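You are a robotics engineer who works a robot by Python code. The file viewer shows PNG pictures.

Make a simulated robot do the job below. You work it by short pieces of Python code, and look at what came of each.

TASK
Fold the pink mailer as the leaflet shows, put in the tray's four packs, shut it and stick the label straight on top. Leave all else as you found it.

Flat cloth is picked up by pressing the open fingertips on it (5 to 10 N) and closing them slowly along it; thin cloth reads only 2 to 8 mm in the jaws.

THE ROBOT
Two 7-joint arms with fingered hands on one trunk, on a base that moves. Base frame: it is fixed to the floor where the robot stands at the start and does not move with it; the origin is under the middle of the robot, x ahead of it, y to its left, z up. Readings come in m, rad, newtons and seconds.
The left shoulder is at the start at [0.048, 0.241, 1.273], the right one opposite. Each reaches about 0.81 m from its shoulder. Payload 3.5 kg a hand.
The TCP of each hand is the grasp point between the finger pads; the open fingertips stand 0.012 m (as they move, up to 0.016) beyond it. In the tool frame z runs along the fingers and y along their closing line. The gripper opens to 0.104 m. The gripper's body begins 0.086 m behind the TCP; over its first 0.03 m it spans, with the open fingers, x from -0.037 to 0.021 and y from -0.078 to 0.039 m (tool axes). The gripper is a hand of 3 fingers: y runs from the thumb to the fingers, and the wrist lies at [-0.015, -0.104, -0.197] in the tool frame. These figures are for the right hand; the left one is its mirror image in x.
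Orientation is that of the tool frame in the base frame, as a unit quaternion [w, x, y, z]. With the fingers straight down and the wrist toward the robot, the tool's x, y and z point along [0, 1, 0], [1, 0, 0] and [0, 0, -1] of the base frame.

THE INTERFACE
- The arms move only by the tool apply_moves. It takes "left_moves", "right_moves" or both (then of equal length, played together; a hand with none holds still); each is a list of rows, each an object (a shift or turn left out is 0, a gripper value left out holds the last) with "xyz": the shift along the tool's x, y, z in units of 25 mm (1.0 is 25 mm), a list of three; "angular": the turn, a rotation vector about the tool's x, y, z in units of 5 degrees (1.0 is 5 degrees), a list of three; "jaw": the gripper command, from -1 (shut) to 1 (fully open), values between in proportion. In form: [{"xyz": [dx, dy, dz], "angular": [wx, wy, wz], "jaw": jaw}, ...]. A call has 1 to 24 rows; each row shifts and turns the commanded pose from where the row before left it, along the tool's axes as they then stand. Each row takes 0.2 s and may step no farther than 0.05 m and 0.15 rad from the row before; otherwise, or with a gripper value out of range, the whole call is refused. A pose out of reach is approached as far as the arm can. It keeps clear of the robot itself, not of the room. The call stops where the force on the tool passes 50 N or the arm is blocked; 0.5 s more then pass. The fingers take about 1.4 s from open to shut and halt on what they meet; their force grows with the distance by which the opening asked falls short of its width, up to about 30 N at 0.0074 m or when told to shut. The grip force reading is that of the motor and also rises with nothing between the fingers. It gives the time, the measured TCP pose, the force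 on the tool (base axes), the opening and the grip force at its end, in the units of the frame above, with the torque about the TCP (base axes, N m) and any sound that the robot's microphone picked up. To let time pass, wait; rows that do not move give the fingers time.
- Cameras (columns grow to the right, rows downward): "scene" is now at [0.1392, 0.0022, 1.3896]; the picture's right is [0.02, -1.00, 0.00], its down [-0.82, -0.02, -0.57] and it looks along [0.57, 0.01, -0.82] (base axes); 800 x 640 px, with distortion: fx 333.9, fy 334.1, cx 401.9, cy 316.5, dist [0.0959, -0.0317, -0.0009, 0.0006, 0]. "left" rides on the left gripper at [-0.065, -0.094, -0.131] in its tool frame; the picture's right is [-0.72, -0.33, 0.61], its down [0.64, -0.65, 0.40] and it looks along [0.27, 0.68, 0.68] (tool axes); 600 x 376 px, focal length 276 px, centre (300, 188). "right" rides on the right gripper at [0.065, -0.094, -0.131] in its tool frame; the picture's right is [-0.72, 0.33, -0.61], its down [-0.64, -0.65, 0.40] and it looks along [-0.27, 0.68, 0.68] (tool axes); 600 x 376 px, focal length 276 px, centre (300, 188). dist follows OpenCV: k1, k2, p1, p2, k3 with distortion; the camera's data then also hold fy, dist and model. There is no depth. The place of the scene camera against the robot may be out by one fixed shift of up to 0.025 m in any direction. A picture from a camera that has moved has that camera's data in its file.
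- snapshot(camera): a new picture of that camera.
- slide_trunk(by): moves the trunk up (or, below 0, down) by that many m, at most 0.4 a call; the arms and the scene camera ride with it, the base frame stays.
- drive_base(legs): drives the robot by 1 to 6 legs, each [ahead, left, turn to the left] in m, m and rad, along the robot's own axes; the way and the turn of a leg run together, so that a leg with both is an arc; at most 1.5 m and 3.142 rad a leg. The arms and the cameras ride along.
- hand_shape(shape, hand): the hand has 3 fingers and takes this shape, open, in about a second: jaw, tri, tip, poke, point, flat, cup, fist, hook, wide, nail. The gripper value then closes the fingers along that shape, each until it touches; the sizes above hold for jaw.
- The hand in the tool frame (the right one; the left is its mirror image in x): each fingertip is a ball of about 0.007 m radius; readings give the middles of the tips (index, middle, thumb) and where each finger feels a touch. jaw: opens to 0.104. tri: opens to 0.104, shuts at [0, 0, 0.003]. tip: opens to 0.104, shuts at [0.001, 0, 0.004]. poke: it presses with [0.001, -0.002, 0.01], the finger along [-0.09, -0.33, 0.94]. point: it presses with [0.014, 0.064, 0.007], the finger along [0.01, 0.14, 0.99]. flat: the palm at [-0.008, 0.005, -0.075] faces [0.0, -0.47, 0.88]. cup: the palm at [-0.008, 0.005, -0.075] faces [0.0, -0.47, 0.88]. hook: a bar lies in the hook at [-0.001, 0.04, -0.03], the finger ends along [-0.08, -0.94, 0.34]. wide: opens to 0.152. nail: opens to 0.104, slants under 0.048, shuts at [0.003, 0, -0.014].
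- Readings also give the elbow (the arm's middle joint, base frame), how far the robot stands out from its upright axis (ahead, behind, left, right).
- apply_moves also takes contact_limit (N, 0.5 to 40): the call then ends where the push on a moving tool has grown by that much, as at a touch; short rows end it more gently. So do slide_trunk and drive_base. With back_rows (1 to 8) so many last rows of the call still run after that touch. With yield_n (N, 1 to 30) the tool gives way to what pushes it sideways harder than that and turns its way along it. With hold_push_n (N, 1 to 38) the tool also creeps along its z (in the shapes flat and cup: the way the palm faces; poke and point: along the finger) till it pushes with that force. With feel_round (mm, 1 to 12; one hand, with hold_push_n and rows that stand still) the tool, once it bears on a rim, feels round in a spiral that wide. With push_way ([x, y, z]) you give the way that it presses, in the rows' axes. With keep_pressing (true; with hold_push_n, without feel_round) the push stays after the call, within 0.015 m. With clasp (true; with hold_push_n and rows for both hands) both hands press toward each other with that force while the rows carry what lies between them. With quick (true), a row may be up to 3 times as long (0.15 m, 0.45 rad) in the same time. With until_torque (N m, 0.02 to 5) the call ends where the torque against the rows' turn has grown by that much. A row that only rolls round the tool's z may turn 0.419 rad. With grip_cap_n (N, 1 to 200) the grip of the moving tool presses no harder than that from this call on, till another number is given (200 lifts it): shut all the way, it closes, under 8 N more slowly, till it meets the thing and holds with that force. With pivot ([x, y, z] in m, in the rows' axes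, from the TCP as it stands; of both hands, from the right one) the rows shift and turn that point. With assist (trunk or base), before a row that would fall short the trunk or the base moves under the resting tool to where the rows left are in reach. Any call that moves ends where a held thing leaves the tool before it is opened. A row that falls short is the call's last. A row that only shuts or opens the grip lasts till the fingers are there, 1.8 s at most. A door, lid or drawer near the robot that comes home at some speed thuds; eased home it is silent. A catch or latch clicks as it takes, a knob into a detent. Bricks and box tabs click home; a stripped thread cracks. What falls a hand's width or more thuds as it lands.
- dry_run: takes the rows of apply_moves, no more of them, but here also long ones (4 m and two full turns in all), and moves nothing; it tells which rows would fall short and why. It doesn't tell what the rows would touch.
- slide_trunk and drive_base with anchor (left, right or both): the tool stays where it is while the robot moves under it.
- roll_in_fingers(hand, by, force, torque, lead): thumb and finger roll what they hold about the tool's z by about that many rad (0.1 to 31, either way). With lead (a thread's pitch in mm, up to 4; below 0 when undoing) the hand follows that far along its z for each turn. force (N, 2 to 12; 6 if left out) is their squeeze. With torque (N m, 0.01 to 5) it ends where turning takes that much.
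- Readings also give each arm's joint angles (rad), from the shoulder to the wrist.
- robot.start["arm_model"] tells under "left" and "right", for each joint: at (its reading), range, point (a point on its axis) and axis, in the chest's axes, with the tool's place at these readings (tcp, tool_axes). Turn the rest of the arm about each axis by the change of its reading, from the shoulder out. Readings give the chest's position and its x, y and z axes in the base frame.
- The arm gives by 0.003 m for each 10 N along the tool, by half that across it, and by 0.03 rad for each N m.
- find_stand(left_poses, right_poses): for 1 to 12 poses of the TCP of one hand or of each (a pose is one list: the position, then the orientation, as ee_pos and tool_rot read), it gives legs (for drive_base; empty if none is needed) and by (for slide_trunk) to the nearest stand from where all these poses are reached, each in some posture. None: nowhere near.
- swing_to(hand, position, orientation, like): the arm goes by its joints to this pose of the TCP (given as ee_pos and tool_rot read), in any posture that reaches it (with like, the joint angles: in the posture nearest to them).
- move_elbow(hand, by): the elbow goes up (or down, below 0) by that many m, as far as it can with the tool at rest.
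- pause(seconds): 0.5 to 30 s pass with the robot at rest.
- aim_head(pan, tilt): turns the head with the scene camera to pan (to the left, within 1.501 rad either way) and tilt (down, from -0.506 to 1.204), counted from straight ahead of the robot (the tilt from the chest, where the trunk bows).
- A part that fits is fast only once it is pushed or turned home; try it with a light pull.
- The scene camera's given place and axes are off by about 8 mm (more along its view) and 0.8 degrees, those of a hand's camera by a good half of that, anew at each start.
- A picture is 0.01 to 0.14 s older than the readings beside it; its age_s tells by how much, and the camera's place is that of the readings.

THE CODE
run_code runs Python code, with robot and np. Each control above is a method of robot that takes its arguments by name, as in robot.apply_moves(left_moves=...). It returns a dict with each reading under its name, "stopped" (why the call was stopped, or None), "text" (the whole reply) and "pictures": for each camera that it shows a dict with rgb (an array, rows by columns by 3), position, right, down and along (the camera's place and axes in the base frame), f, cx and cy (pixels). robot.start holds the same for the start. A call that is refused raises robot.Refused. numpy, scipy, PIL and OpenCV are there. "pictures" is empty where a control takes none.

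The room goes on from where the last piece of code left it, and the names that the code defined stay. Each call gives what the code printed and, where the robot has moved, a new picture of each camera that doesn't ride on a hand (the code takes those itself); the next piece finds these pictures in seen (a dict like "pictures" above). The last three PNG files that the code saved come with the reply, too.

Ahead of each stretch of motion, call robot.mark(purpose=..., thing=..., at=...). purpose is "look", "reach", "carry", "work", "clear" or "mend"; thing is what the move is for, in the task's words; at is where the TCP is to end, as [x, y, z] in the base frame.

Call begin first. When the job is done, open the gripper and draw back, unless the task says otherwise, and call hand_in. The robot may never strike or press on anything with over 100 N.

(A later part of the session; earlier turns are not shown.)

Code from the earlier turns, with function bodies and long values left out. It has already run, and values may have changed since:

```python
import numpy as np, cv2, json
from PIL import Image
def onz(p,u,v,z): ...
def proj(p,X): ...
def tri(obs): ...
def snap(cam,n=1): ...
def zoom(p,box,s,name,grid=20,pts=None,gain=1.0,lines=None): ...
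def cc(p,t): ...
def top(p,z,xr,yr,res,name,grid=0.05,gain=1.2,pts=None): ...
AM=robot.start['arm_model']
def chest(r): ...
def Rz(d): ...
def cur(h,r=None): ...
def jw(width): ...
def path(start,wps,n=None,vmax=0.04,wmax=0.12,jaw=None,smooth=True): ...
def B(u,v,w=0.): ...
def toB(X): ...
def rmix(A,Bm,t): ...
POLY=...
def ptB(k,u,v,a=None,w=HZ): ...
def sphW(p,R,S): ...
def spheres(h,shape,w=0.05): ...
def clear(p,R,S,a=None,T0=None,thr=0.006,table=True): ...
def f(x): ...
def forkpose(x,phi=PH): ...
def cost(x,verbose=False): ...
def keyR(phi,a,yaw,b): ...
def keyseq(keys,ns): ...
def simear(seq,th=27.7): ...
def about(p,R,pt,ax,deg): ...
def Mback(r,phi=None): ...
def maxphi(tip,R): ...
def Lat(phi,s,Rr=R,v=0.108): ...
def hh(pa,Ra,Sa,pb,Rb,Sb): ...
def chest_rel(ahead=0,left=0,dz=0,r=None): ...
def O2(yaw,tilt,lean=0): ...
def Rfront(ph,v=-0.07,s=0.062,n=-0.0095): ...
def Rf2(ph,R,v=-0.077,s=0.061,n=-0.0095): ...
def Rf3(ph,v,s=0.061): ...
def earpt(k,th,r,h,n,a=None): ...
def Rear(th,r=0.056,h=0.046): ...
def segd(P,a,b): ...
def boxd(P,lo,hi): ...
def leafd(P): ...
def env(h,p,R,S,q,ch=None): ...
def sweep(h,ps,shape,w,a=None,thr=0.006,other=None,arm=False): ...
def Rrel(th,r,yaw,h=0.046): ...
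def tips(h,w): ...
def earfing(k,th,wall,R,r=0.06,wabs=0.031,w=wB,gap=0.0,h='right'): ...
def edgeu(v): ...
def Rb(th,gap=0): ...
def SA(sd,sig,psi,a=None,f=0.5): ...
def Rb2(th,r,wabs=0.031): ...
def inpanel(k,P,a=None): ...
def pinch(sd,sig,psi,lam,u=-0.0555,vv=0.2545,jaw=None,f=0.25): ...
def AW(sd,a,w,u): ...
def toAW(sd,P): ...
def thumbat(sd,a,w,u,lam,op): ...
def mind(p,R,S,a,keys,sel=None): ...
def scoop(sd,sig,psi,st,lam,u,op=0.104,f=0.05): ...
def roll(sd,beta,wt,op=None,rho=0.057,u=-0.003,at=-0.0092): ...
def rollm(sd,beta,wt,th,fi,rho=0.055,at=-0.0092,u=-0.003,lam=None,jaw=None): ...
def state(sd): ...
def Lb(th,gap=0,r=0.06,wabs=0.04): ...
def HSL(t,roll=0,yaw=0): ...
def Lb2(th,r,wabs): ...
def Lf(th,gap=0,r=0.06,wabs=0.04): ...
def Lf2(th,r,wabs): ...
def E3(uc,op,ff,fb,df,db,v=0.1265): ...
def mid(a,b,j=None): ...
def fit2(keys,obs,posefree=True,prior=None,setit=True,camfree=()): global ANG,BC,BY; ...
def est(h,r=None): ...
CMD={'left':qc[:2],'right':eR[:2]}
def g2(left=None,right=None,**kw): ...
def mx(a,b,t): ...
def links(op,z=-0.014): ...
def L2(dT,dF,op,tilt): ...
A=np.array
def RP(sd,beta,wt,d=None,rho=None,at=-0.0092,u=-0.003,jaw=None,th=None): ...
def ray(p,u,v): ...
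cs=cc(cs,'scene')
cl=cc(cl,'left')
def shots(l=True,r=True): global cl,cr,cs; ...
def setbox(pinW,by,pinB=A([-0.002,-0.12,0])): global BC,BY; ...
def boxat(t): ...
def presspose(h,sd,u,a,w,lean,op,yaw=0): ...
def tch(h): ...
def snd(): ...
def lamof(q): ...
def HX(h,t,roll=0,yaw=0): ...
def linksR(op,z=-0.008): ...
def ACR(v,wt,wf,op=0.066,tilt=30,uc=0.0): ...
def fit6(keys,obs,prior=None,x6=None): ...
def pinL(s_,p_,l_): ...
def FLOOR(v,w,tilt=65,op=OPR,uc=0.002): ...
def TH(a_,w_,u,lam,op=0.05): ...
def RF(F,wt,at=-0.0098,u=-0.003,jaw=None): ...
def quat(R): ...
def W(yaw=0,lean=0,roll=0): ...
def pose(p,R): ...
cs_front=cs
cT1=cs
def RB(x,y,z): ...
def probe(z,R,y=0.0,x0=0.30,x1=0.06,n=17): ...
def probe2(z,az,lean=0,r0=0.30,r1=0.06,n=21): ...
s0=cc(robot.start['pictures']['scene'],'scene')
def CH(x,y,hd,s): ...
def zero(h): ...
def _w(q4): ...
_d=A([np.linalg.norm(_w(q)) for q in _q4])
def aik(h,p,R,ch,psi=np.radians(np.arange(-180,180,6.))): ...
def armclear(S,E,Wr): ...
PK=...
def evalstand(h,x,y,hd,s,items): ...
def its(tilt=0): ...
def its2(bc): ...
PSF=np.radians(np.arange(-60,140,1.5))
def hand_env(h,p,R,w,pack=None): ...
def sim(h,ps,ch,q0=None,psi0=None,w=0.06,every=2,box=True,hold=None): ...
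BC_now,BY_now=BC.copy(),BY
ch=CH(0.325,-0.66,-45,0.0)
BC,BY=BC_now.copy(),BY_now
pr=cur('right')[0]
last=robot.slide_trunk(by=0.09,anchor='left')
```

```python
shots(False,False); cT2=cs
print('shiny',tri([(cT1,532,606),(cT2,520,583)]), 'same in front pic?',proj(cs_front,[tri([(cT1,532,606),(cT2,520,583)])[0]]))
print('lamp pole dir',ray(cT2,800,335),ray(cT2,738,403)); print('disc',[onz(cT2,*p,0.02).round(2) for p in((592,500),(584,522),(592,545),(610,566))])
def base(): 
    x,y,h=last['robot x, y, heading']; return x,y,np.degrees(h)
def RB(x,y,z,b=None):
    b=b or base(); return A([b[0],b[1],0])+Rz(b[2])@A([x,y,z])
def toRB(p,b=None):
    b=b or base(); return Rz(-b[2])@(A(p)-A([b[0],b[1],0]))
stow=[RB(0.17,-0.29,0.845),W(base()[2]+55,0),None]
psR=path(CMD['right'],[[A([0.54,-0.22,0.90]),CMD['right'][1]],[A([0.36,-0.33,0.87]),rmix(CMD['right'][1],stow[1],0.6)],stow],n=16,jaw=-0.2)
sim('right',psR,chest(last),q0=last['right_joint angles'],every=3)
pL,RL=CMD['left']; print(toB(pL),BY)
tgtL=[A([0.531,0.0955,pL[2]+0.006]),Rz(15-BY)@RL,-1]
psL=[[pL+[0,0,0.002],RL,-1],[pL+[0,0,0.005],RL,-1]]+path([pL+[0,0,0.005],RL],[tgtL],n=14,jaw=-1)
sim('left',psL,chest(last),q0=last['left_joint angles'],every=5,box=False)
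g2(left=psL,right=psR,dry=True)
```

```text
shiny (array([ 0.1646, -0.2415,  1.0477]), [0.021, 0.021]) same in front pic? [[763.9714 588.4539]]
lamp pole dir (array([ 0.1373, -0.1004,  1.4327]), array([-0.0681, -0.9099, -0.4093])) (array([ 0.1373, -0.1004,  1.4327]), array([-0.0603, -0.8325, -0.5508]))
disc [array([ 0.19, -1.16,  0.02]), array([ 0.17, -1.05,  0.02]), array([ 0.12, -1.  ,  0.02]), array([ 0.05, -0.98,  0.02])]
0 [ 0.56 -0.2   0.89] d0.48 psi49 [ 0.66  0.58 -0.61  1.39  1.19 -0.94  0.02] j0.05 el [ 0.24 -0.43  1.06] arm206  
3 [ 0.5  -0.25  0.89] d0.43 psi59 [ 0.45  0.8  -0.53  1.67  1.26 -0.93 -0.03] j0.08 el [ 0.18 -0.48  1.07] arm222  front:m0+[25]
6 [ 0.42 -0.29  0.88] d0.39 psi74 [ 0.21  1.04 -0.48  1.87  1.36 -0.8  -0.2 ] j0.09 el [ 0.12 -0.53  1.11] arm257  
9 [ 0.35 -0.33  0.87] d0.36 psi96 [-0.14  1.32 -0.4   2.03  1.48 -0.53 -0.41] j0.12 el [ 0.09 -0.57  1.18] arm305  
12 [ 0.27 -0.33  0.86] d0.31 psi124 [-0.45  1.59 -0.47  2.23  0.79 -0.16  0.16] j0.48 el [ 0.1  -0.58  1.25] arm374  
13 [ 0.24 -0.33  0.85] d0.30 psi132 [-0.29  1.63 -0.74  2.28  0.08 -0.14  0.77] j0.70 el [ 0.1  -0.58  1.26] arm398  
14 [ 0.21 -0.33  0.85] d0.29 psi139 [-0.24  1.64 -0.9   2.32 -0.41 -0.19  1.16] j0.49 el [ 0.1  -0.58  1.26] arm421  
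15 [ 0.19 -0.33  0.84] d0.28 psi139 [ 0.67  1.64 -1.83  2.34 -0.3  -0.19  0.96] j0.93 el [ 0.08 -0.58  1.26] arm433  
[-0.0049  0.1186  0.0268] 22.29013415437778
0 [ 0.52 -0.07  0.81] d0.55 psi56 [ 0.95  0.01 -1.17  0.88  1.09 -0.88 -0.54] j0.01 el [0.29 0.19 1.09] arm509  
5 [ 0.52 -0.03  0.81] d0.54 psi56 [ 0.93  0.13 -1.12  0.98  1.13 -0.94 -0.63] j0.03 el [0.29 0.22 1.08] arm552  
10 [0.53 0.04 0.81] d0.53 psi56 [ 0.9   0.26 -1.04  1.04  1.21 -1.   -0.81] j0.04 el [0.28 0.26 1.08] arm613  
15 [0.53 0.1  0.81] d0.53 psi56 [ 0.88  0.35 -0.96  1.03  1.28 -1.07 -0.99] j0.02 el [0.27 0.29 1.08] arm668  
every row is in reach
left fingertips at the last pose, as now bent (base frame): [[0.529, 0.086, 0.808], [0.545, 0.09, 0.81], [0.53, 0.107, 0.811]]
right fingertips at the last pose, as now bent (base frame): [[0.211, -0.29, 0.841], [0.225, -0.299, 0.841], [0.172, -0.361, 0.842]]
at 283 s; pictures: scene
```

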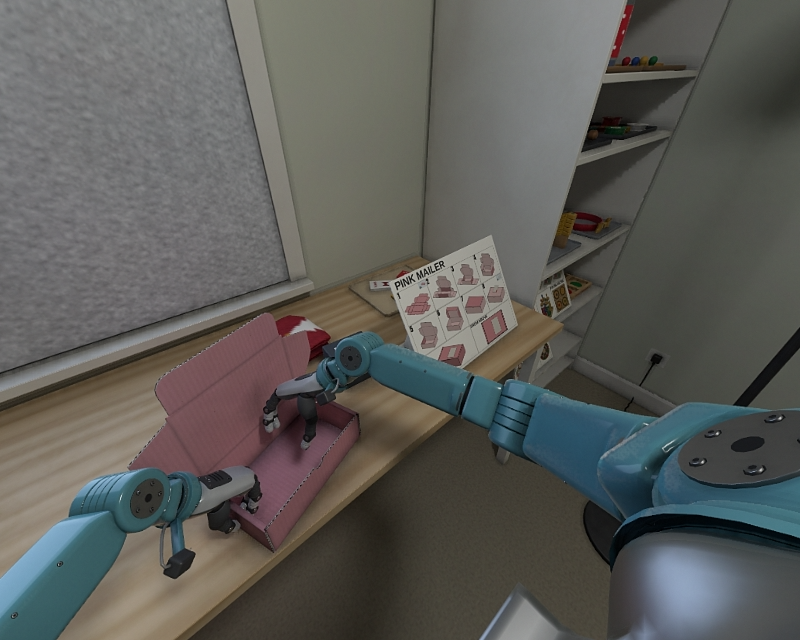

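```python
stow=[RB(0.07,-0.31,0.62),W(base()[2]+10,0),None]
psR=path(CMD['right'],[[A([0.53,-0.22,0.905]),rmix(CMD['right'][1],stow[1],0.1)],[A([0.39,-0.30,0.87]),rmix(CMD['right'][1],stow[1],0.6)],[A([0.24,-0.345,0.73]),rmix(CMD['right'][1],stow[1],0.9)],stow],n=17,jaw=-0.3)
sim('right',psR,chest(last),q0=last['right_joint angles'],every=4)
psL=[[pL+[0,0,0.002],RL,-1],[pL+[0,0,0.005],RL,-1]]+path([pL+[0,0,0.005],RL],[tgtL],n=15,jaw=-1)
r=g2(left=psL,right=psR,dry=True)
def psi(h,r=None):
    r=r or last; Q,E,Wr,S,d=aik(h,*cur(h,r),chest(r),PSF)
    k=np.linalg.norm(E-A(r[h+'_elbow']),axis=1).argmin(); return round(float(np.degrees(Q[k,7]))),round(float(d),3)
if 'every row is in reach' in r['text']:
    robot.mark(purpose='carry',thing='pink mailer',at=[0.711,0.096,0.81])
    g2(left=psL,right=psR,grip_cap_n=25)
    print(psi('left'),psi('right'),last['left_joint angles'],last['right_joint angles'],last['right_elbow'])
```

```text
0 [ 0.56 -0.2   0.89] d0.48 psi51 [ 0.65  0.61 -0.63  1.43  1.16 -0.94  0.07] j0.10 el [ 0.23 -0.43  1.07] arm212  
4 [ 0.43 -0.28  0.88] d0.36 psi70 [ 0.19  1.01 -0.51  2.02  0.85 -0.83  0.46] j0.14 el [ 0.12 -0.53  1.1 ] arm295  
8 [ 0.32 -0.32  0.8 ] d0.33 psi85 [-0.44  1.03 -0.31  2.13  0.32 -0.6   0.7 ] j0.14 el [ 0.02 -0.54  1.12] arm360  
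12 [ 0.2  -0.35  0.7 ] d0.39 psi97 [-0.75  0.69 -0.19  1.88 -0.05 -0.3   0.61] j0.10 el [-0.08 -0.47  1.09] arm424  
16 [ 0.1  -0.35  0.62] d0.47 psi129 [-0.8   0.36 -0.09  1.46 -0.28  0.11  0.51] j0.07 el [-0.13 -0.39  1.07] arm516  
every row is in reach
left fingertips at the last pose, as now bent (base frame): [[0.53, 0.087, 0.808], [0.545, 0.091, 0.81], [0.53, 0.107, 0.811]]
right fingertips at the last pose, as now bent (base frame): [[0.133, -0.337, 0.616], [0.137, -0.353, 0.616], [0.055, -0.36, 0.617]]
t 287.7 stopped: None
left [0.5339 0.0978 0.8123] [-0.04, 0.99, 0.133, -0.006] F [-0.8, -0.6, -0.2] M [0.0, 0.01, -0.02] w 0.0096 gf 25.7 q [0.902, 0.356, -1.011, 1.004, 1.342, -1.035, -1.0]
right [ 0.0977 -0.3491  0.6189] [0.001, 0.627, 0.779, -0.001] F [0.1, 0.5, 0.2] M [0.03, 0.04, 0.0] w 0.0346 gf 0.0 q [-0.791, 0.367, -0.098, 1.443, -0.232, 0.11, 0.456]
  * left_touch [[-0.0044, 0.0052, 0.0026], [0.0111, 0.0053, 0.0023], [0.0005, -0.0042, 0.0026]]
  * left joints allow a turn about the tool's z of [0.349, -2.793]
  * right joints allow a turn about the tool's z of [0.524, -4.887]
(60, 0.538) (129, 0.475) [0.902, 0.356, -1.011, 1.004, 1.342, -1.035, -1.0] [-0.791, 0.367, -0.098, 1.443, -0.232, 0.11, 0.456] [-0.1217, -0.393, 1.0693]
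at 288 s; pictures: scene
```

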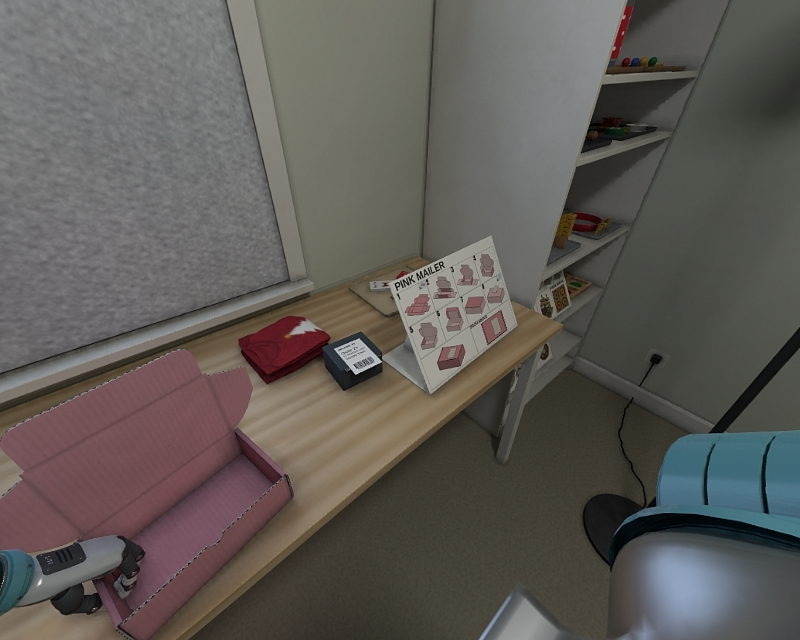

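```python
shots(True,False)
setbox(cur('left')[0],15.0,A([-0.004,0.1186,0]))
def wire():
    L=[]
    for k in('lid','tuck','wL','wR','front','back','sR','sL'):
        pg=list(POLY[k])+[POLY[k][0]]; L.append([B(*ptB(k,u,v)) for u,v in pg])
    return L
zoom(cs,(0,330,340,640),3.6,'a.png',lines=wire(),gain=1.3)
zoom(cl,(0,0,600,376),2.2,'b.png',grid=50,gain=1.3)
```

```text
at 288 s; pictures: a.png, b.png
```

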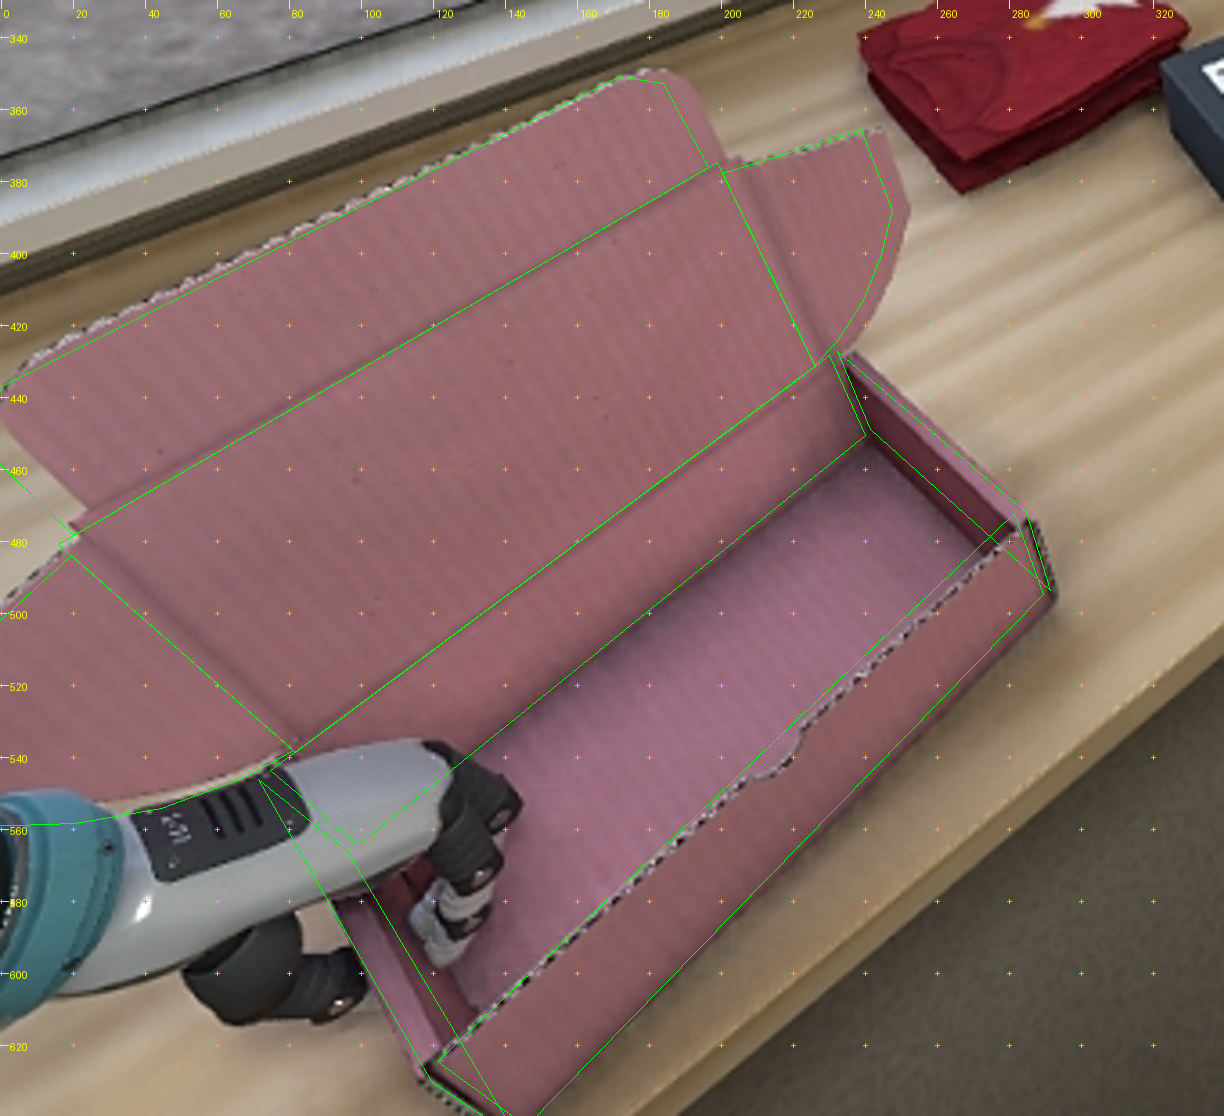

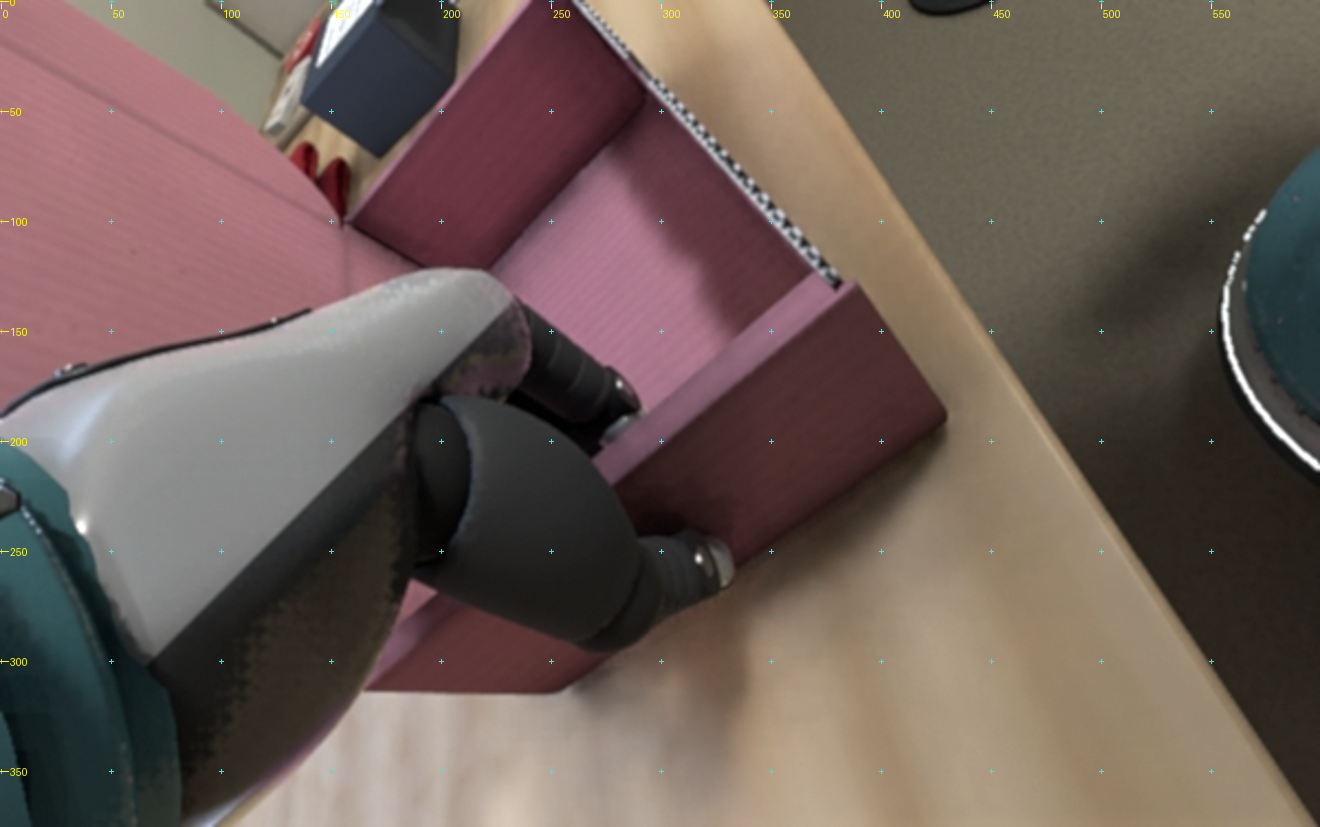

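```python
robot.mark(purpose='carry',thing='pink mailer',at=[0.711,0.096,0.812])
last=robot.drive_base(legs=[[0.178,-0.008,0.0]])
print(last['text'])
for h in CMD: CMD[h]=list(cur(h))
shots(True,False)
setbox(cur('left')[0],14.3,A([-0.004,0.1186,0]))
zoom(cs,(0,330,340,640),3.6,'a.png',lines=wire(),gain=1.3)
```

```text
time: 289.5
left_ee_pos: [0.7102, 0.0982, 0.8122]
left_tool_rot: [-0.042, 0.99, 0.134, -0.007]
left_ft_force: [0.2, 0.1, 0.8]
left_moment: [-0.05, 0.04, -0.01]
left_gripper_width: 0.0087
left_finger_force: 24.8
left_shape: jaw
left_fingertips: [[-0.0071, 0.0089, 0.0034], [0.012, 0.0101, 0.0008], [0.0001, -0.009, 0.0022]]
left_touch: [[-0.0069, 0.0045, 0.0032], [0.0118, 0.005, 0.0006], [0.0001, -0.0039, 0.0023]]
left_joint angles: [0.906, 0.354, -1.014, 1.0, 1.34, -1.038, -0.998]
left_elbow: [0.4509, 0.2926, 1.0889]
right_ee_pos: [0.2766, -0.3509, 0.6192]
right_tool_rot: [0.0, 0.625, 0.781, -0.001]
right_ft_force: [0.1, -0.4, 0.5]
right_moment: [0.01, 0.04, 0.0]
right_gripper_width: 0.0346
right_finger_force: 0.0
right_shape: jaw
right_fingertips: [[0.0059, 0.026, 0.0044], [-0.0109, 0.0248, 0.0041], [0.0001, -0.0263, 0.003]]
right_joint angles: [-0.792, 0.365, -0.096, 1.443, -0.234, 0.11, 0.456]
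right_elbow: [0.0557, -0.3921, 1.069]
trunk travel left (down, up): [-0.369, 0.385]
robot x, y, heading: [0.1922, -0.0408, 0.035]
stands out: [0.573, 0.24, 0.399, 0.406]
chest position: [0.221, -0.0413, 1.2744]
chest axes: [[0.9961, 0.0381, -0.0796], [-0.0383, 0.9993, 0.0], [0.0796, 0.003, 0.9968]]
head pan, tilt: [-0.721, 0.62]
at 290 s; pictures: scene, a.png
```

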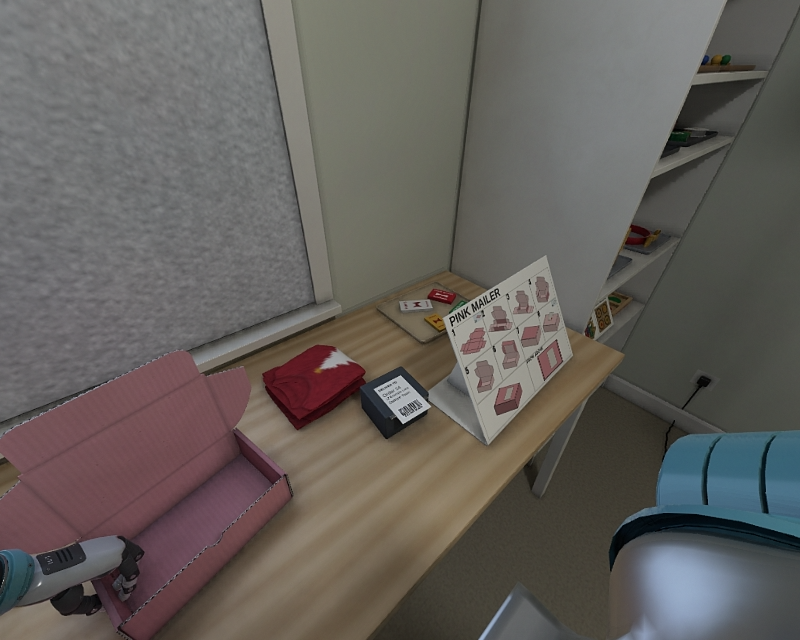

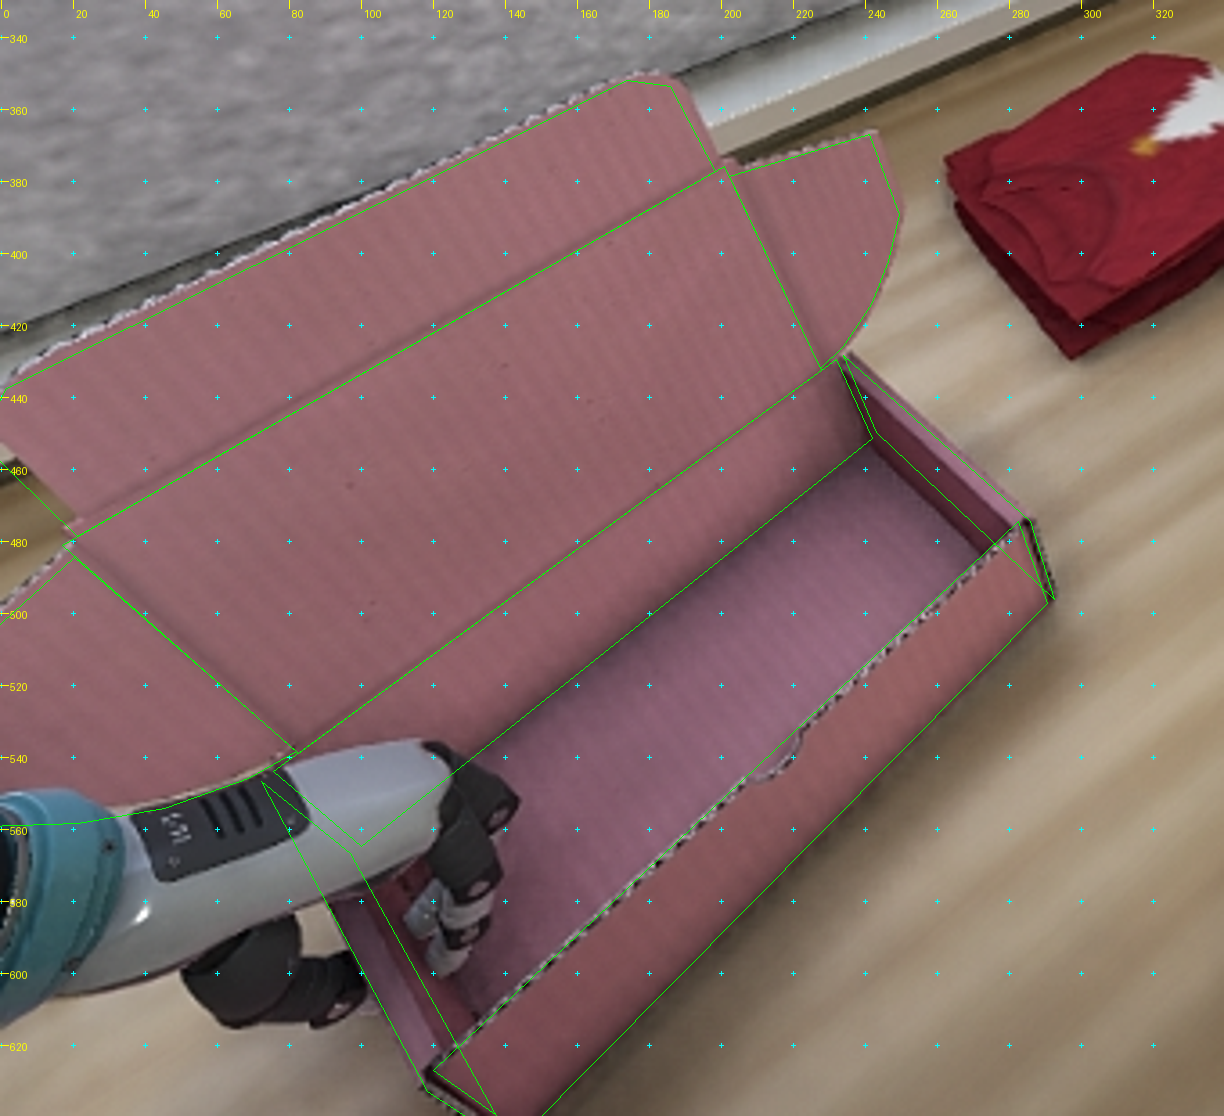

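```python
cT3=cc(snap('scene',6),'scene'); print(BC,BY)
top(cT3,0.805,(0.82,1.14),(-1.0,-0.60),0.0004,'a.png',gain=1.5)
zoom(cT3,(350,265,490,445),6.5,'b.png',grid=10,gain=1.4)
```

```text
[ 0.7434 -0.0157  0.78  ] 14.3
at 290 s; pictures: a.png, b.png
```

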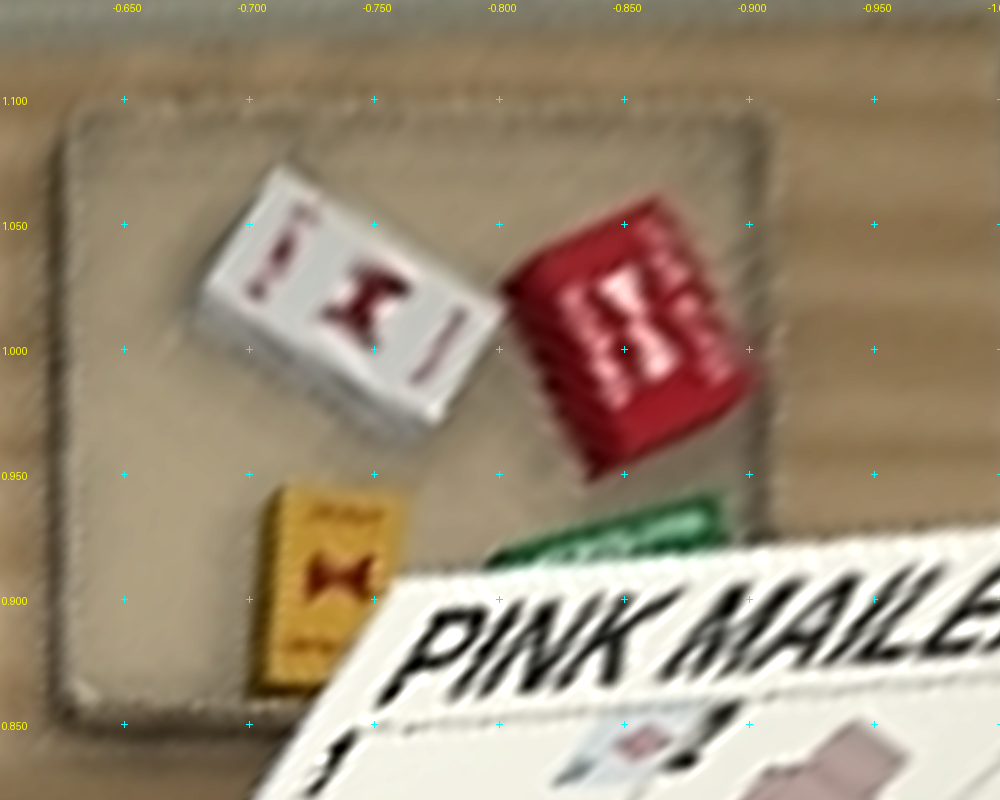

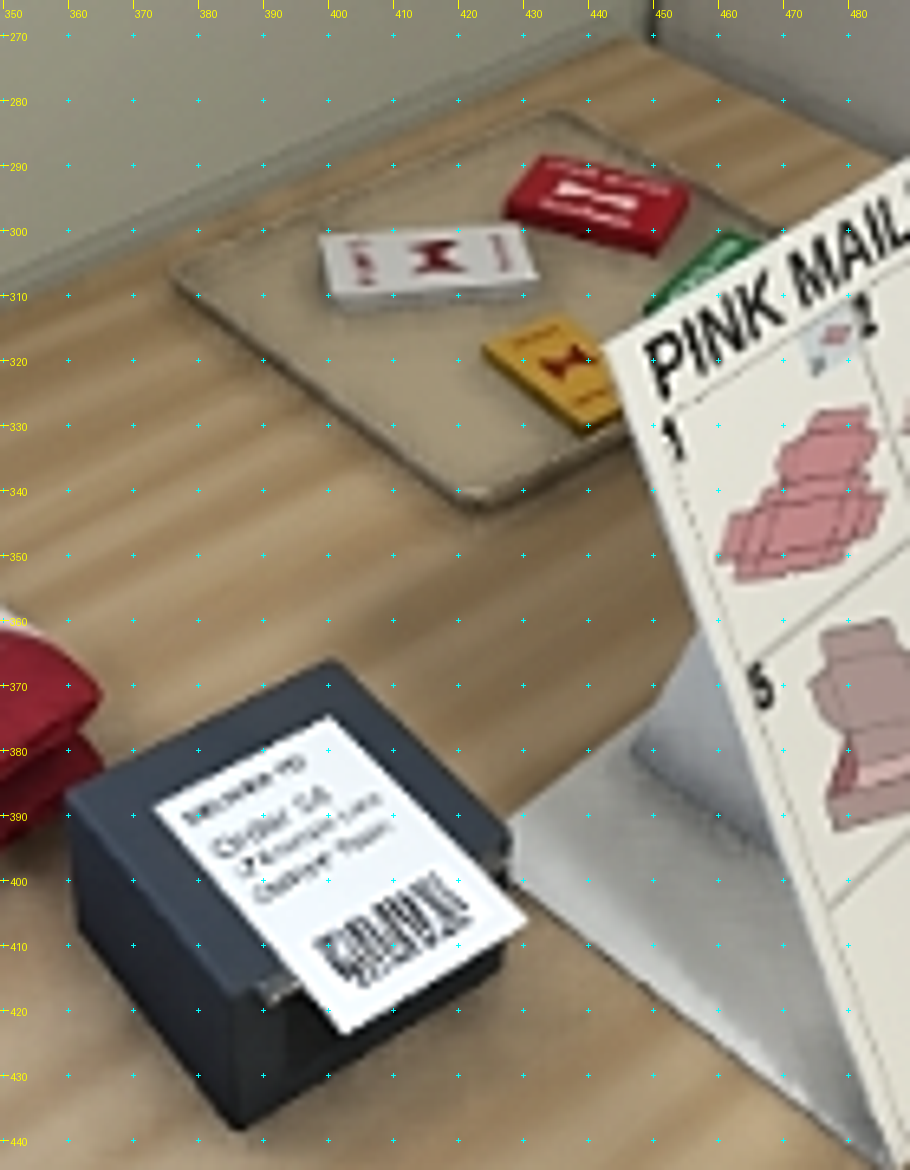

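```python
PK={'white':((1.022,-0.742,0.795),-32),'yellow':((0.905,-0.737,0.792),-92),'red':((1.008,-0.857,0.795),-65),'green':((0.90,-0.85,0.795),-74)}
pL,RL=CMD['left']
def ridepose(b=None,xyz=(0.38,0.45,0.93),yaw=15):
    b=b or base(); return [RB(*xyz,b=b),W(b[2]+yaw),None]
rp=ridepose()
ps1=[[pL+[0,0,-0.002],RL,jw(0.02)],[pL+[0,0,-0.003],RL,jw(0.04)],[pL+[0,0,-0.003],RL,jw(0.04)]]
ps2=path([pL+[0,0,-0.003],RL],[[pL+[0,0,0.075],RL],[A([0.66,0.17,0.92]),rmix(RL,rp[1],0.3)],rp],n=18,jaw=jw(0.04))
for i,x in enumerate(ps2): x[2]=jw(0.04+0.045*np.clip((i-4)/8,0,1))
q=sim('left',ps1+ps2,chest(last),q0=last['left_joint angles'],every=3)
ST=(0.318,-0.60,-55.)
for nm in PK:
    print(nm); p,yw=PK[nm]; p=A(p)
    ps=path(ridepose(ST)[:2],[[p+[-0.01,0.02,0.09],W(yw)],[p+[0,0,0.04],W(yw)],[p,W(yw)]],n=16,jaw=jw(0.085))
    sim('left',ps,CH(*ST,0.0),q0=q,every=5,box=False)
```

```text
0 [0.71 0.1  0.81] d0.54 psi59 [ 0.9   0.36 -1.01  1.01  1.33 -1.04 -1.  ] j0.01 el [0.45 0.29 1.09] arm655  floor:m0+[17] eFL:t0_[8] eBL:m0+[11] sL:t0_[5] t1L:t8_[15] t2L:m0_[6]
3 [0.71 0.1  0.83] d0.53 psi59 [ 0.91  0.38 -1.    1.07  1.32 -1.07 -0.95] j0.07 el [0.45 0.3  1.09] arm655  eFL:t0_[18] eBL:t0_[20] sL:t0_[15] t1L:t4_[20] t2L:m0_[16]
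6 [0.7  0.12 0.9 ] d0.47 psi60 [ 0.9   0.57 -0.94  1.45  1.24 -1.15 -0.59] j0.16 el [0.43 0.35 1.1 ] arm677  t1L:i0_[28]
9 [0.66 0.17 0.92] d0.41 psi65 [ 0.77  0.8  -0.87  1.79  1.08 -1.09 -0.14] j0.15 el [0.38 0.41 1.11] arm720  
12 [0.63 0.24 0.92] d0.37 psi72 [ 0.57  1.03 -0.74  1.98  0.94 -1.01  0.2 ] j0.12 el [0.32 0.45 1.13] arm779  
15 [0.6  0.31 0.93] d0.34 psi84 [ 0.33  1.27 -0.6   2.09  0.8  -0.89  0.59] j0.14 el [0.27 0.48 1.18] arm807  
18 [0.57 0.39 0.93] d0.33 psi103 [ 0.16  1.55 -0.61  2.12  0.62 -0.74  1.12] j0.20 el [0.25 0.5  1.25] arm807  
20 [0.56 0.42 0.93] d0.34 psi113 [ 0.15  1.66 -0.69  2.12  0.52 -0.7   1.39] j0.09 el [0.24 0.5  1.28] arm807  
white
0 [ 0.91 -0.66  0.93] d0.34 psi111 [ 0.09  1.64 -0.62  2.09  0.54 -0.71  1.36] j0.07 el [ 0.8  -0.35  1.28] arm126  
1 [ 0.92 -0.66  0.92] d0.36 psi105 [-0.31  1.55 -0.15  2.03  0.59 -0.75  1.25] j0.47 el [ 0.8  -0.35  1.25] arm133  
5 [ 0.97 -0.7   0.9 ] d0.41 psi79 [ 0.14  1.19 -0.32  1.78  0.66 -0.94  0.85] j0.07 el [ 0.79 -0.37  1.15] arm120  
10 [ 1.02 -0.73  0.86] d0.48 psi67 [ 0.41  0.96 -0.45  1.43  0.61 -0.91  0.69] j0.06 el [ 0.79 -0.43  1.11] arm71  
15 [ 1.02 -0.74  0.8 ] d0.52 psi65 [ 0.47  0.82 -0.52  1.16  0.56 -0.74  0.63] j0.03 el [ 0.78 -0.47  1.08] arm39  
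yellow
0 [ 0.9  -0.66  0.93] d0.34 psi113 [ 0.13  1.66 -0.68  2.11  0.53 -0.67  1.35] j0.04 el [ 0.8  -0.35  1.28] arm124 leaf69 
5 [ 0.9  -0.68  0.91] d0.38 psi103 [-0.07  1.5  -0.39  1.94  0.95 -0.5   0.52] j0.22 el [ 0.8  -0.35  1.24] arm144  
10 [ 0.9  -0.71  0.89] d0.42 psi88 [ 0.18  1.27 -0.47  1.71  1.5  -0.66 -0.46] j0.16 el [ 0.8  -0.37  1.18] arm133  
15 [ 0.9  -0.74  0.79] d0.49 psi75 [ 0.32  0.95 -0.54  1.32  1.51 -0.72 -0.84] j0.05 el [ 0.78 -0.42  1.1 ] arm65  
red
0 [ 0.91 -0.66  0.93] d0.34 psi110 [ 0.14  1.62 -0.65  2.09  0.56 -0.71  1.31] j0.08 el [ 0.8  -0.35  1.27] arm127  
5 [ 0.95 -0.75  0.91] d0.43 psi79 [ 0.44  1.17 -0.6   1.69  0.87 -0.83  0.5 ] j0.13 el [ 0.8  -0.4   1.16] arm114  
10 [ 1.   -0.84  0.88] d0.52 psi65 [ 0.8   0.83 -0.73  1.11  1.11 -0.82 -0.13] j0.14 el [ 0.81 -0.51  1.12] arm72  
15 [ 1.01 -0.86  0.8 ] d0.58 psi56 [ 0.91  0.53 -0.7   0.48  1.29 -0.63 -0.62] j0.10 el [ 0.78 -0.6   1.11] arm44  
green
0 [ 0.9  -0.66  0.93] d0.34 psi110 [ 0.23  1.62 -0.75  2.11  0.55 -0.71  1.31] j0.08 el [ 0.8  -0.35  1.27] arm123 leaf68 
5 [ 0.9  -0.75  0.91] d0.39 psi93 [ 0.66  1.32 -1.01  1.89  0.77 -0.72  0.77] j0.11 el [ 0.82 -0.39  1.2 ] arm124 leaf64 
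10 [ 0.89 -0.83  0.88] d0.45 psi83 [ 0.81  1.03 -1.06  1.58  1.02 -0.7   0.24] j0.09 el [ 0.82 -0.47  1.15] arm98  
15 [ 0.9  -0.85  0.8 ] d0.51 psi83 [ 0.79  0.84 -1.14  1.24  1.08 -0.52  0.07] j0.04 el [ 0.8  -0.51  1.11] arm63
at 290 s; pictures: none, as the robot has not moved
```

```python
RIDE=dict(xyz=(0.43,0.42,0.91),yaw=5)
rp=ridepose(**RIDE)
ps2=path([pL+[0,0,-0.003],RL],[[pL+[0,0,0.075],RL],[A([0.665,0.17,0.91]),rmix(RL,rp[1],0.3)],rp],n=16,jaw=jw(0.04))
for i,x in enumerate(ps2): x[2]=jw(0.04+0.035*np.clip((i-4)/8,0,1))
q=sim('left',ps1+ps2,chest(last),q0=last['left_joint angles'],every=3)
robot.mark(purpose='clear',thing='pink mailer',at=[float(x) for x in rp[0]])
g2(left=ps1+[ps1[-1]]+ps2)
if last['stopped']: print('STOP')
print(psi('left'),last['left_elbow'])
```

```text
0 [0.71 0.1  0.81] d0.54 psi59 [ 0.9   0.36 -1.01  1.01  1.33 -1.04 -1.  ] j0.01 el [0.45 0.29 1.09] arm655  floor:m0+[17] eFL:t0_[8] eBL:m0+[11] sL:t0_[5] t1L:t8_[15] t2L:m0_[6]
3 [0.71 0.1  0.83] d0.53 psi59 [ 0.91  0.38 -1.    1.07  1.32 -1.07 -0.94] j0.07 el [0.45 0.3  1.09] arm655  eFL:t0_[18] eBL:t0_[20] sL:t0_[15] t1L:t4_[20] t2L:m0_[16]
6 [0.69 0.12 0.9 ] d0.47 psi60 [ 0.89  0.58 -0.94  1.46  1.24 -1.14 -0.59] j0.15 el [0.43 0.35 1.1 ] arm681  sL:m0+[29] t1L:i0_[27] t2L:i0+[29]
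9 [0.66 0.18 0.91] d0.41 psi65 [ 0.72  0.82 -0.83  1.77  1.08 -1.07 -0.18] j0.12 el [0.37 0.41 1.11] arm734  
12 [0.64 0.26 0.91] d0.39 psi72 [ 0.55  1.02 -0.72  1.9   0.96 -0.96  0.15] j0.11 el [0.32 0.45 1.13] arm793  
15 [0.62 0.33 0.91] d0.37 psi81 [ 0.34  1.2  -0.59  1.96  0.82 -0.87  0.51] j0.12 el [0.28 0.48 1.16] arm807  
18 [0.61 0.39 0.91] d0.37 psi90 [ 0.16  1.33 -0.48  1.96  0.71 -0.8   0.84] j0.06 el [0.25 0.49 1.19] arm807  
t 294.0 stopped: None
left [0.6069 0.3922 0.9098] [0.002, 0.664, 0.748, -0.002] F [0.3, -0.2, -0.5] M [0.0, 0.03, 0.02] w 0.0731 gf 0.1 q [0.253, 1.365, -0.609, 1.951, 0.703, -0.768, 0.88]
  * left joints allow a turn about the tool's z of [0.349, -2.443]
(92, 0.373) [0.2568, 0.4928, 1.1988]
at 294 s; pictures: scene
```

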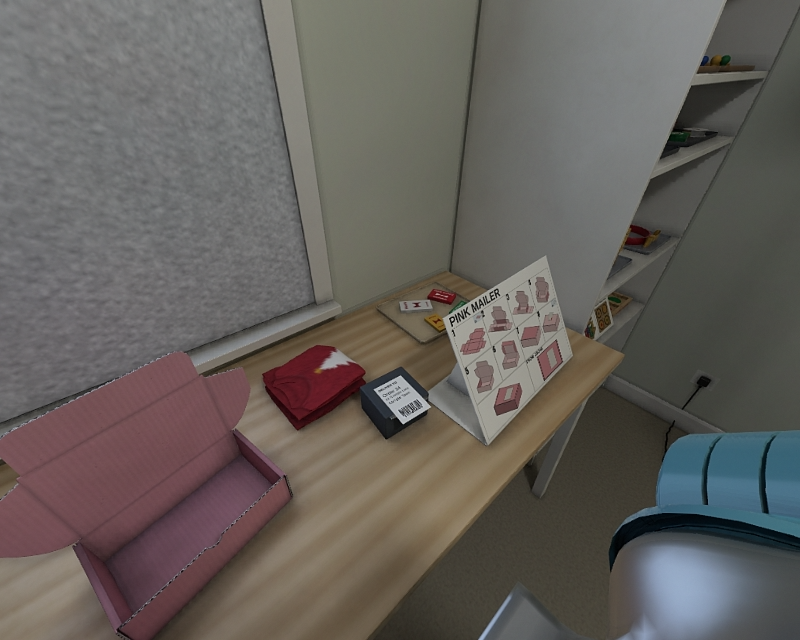

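```python
shots(False,False); cT4=cs
b0=base(); ST=(0.316,-0.60)
loc=toRB(cur('left')[0]); Rl=Rz(-b0[2])@cur('left')[1]
Sx=spheres('left','jaw',0.075)
for t in np.linspace(0,1,9):
    b=(b0[0]+(ST[0]-b0[0])*t,b0[1]+(ST[1]-b0[1])*t,b0[2]); p=RB(*loc,b=b)
    print(p.round(2),clear(p,Rz(b[2])@Rl,Sx,thr=0.05,table=False))
for hd in np.arange(0,-60,-10.):
    b=(*ST,hd); p=RB(*loc,b=b); print(hd,p.round(2),clear(p,Rz(hd)@Rl,Sx,thr=0.05,table=False),{k:round(v,3) for k,v in hand_env('left',p,Rz(hd)@Rl,0.075)[0].items()})
d=Rz(-b0[2])@A([ST[0]-b0[0],ST[1]-b0[1],0]); print(d)
```

```text
[0.61 0.39 0.91] 
[0.62 0.32 0.91] 
[0.64 0.25 0.91] 
[0.65 0.18 0.91] 
[0.67 0.11 0.91] sL:i0_[46] t1L:i0_[44] t2L:i0+[48]
[0.68 0.04 0.91] front:t0_[45]
[ 0.7  -0.03  0.91] front:t0_[45]
[ 0.71 -0.1   0.91] front:t0_[46]
[ 0.73 -0.17  0.91] front:t0_[49] sR:m0_[46] t1R:m0_[45] t2R:m0+[49]
0.0 [ 0.75 -0.18  0.91]  {'leaf': np.float64(0.235), 'disp': np.float64(0.179)}
-10.0 [ 0.81 -0.26  0.91]  {'leaf': np.float64(0.171), 'disp': np.float64(0.11)}
-20.0 [ 0.86 -0.35  0.91]  {'leaf': np.float64(0.114), 'disp': np.float64(0.056)}
-30.0 [ 0.9  -0.45  0.91]  {'leaf': np.float64(0.081), 'disp': np.float64(0.077)}
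-40.0 [ 0.91 -0.56  0.91]  {'leaf': np.float64(0.084), 'disp': np.float64(0.103)}
-50.0 [ 0.91 -0.66  0.91]  {'leaf': np.float64(0.078), 'disp': np.float64(0.169)}
[ 0.1022 -0.5621  0.    ]
at 294 s; pictures: none, as the robot has not moved
```

```python
robot.mark(purpose='reach',thing='white pack',at=[1.022,-0.742,0.795])
last=robot.aim_head(pan=0.70,tilt=0.78)
last=robot.drive_base(legs=[[0.102,-0.562,0.0],[0,0,float(np.radians(-55-b0[2]))]])
print(last['text'])
for h in CMD: CMD[h]=list(cur(h))
shots(True,False)
Image.fromarray(cs['rgb']).resize((1400,1120),Image.BICUBIC).save('s.png')
zoom(cl,(0,0,600,376),2.2,'b.png',grid=50,gain=1.3)
```

```text
time: 301.6
left_ee_pos: [0.9049, -0.7195, 0.9097]
left_tool_rot: [0.0, 0.939, 0.345, -0.002]
left_ft_force: [0.3, 0.4, 0.2]
left_moment: [-0.02, -0.02, -0.02]
left_gripper_width: 0.0731
left_finger_force: 0.0
left_shape: jaw
left_fingertips: [[-0.0059, 0.0441, 0.0045], [0.0117, 0.0444, 0.0042], [-0.0004, -0.0452, 0.0028]]
left_joint angles: [0.257, 1.361, -0.609, 1.95, 0.703, -0.773, 0.874]
left_elbow: [0.7965, -0.3699, 1.1962]
right_ee_pos: [0.1039, -0.8531, 0.6197]
right_tool_rot: [0.0, 0.92, 0.392, -0.001]
right_ft_force: [-0.2, 0.0, 0.7]
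right_moment: [-0.01, -0.03, 0.02]
right_gripper_width: 0.0346
right_finger_force: 0.0
right_shape: jaw
right_fingertips: [[0.0059, 0.026, 0.0044], [-0.0109, 0.0248, 0.0041], [0.0001, -0.0263, 0.003]]
right_joint angles: [-0.791, 0.365, -0.096, 1.44, -0.234, 0.112, 0.456]
right_elbow: [-0.0526, -0.6967, 1.0687]
trunk travel left (down, up): [-0.369, 0.385]
robot x, y, heading: [0.3131, -0.6133, -0.951]
stands out: [0.504, 0.24, 0.601, 0.406]
chest position: [0.3289, -0.6367, 1.2754]
chest axes: [[0.5823, -0.8091, -0.0789], [0.8117, 0.5841, 0.0001], [0.046, -0.0641, 0.9969]]
head pan, tilt: [0.7, 0.782]
at 302 s; pictures: scene, s.png, b.png
```

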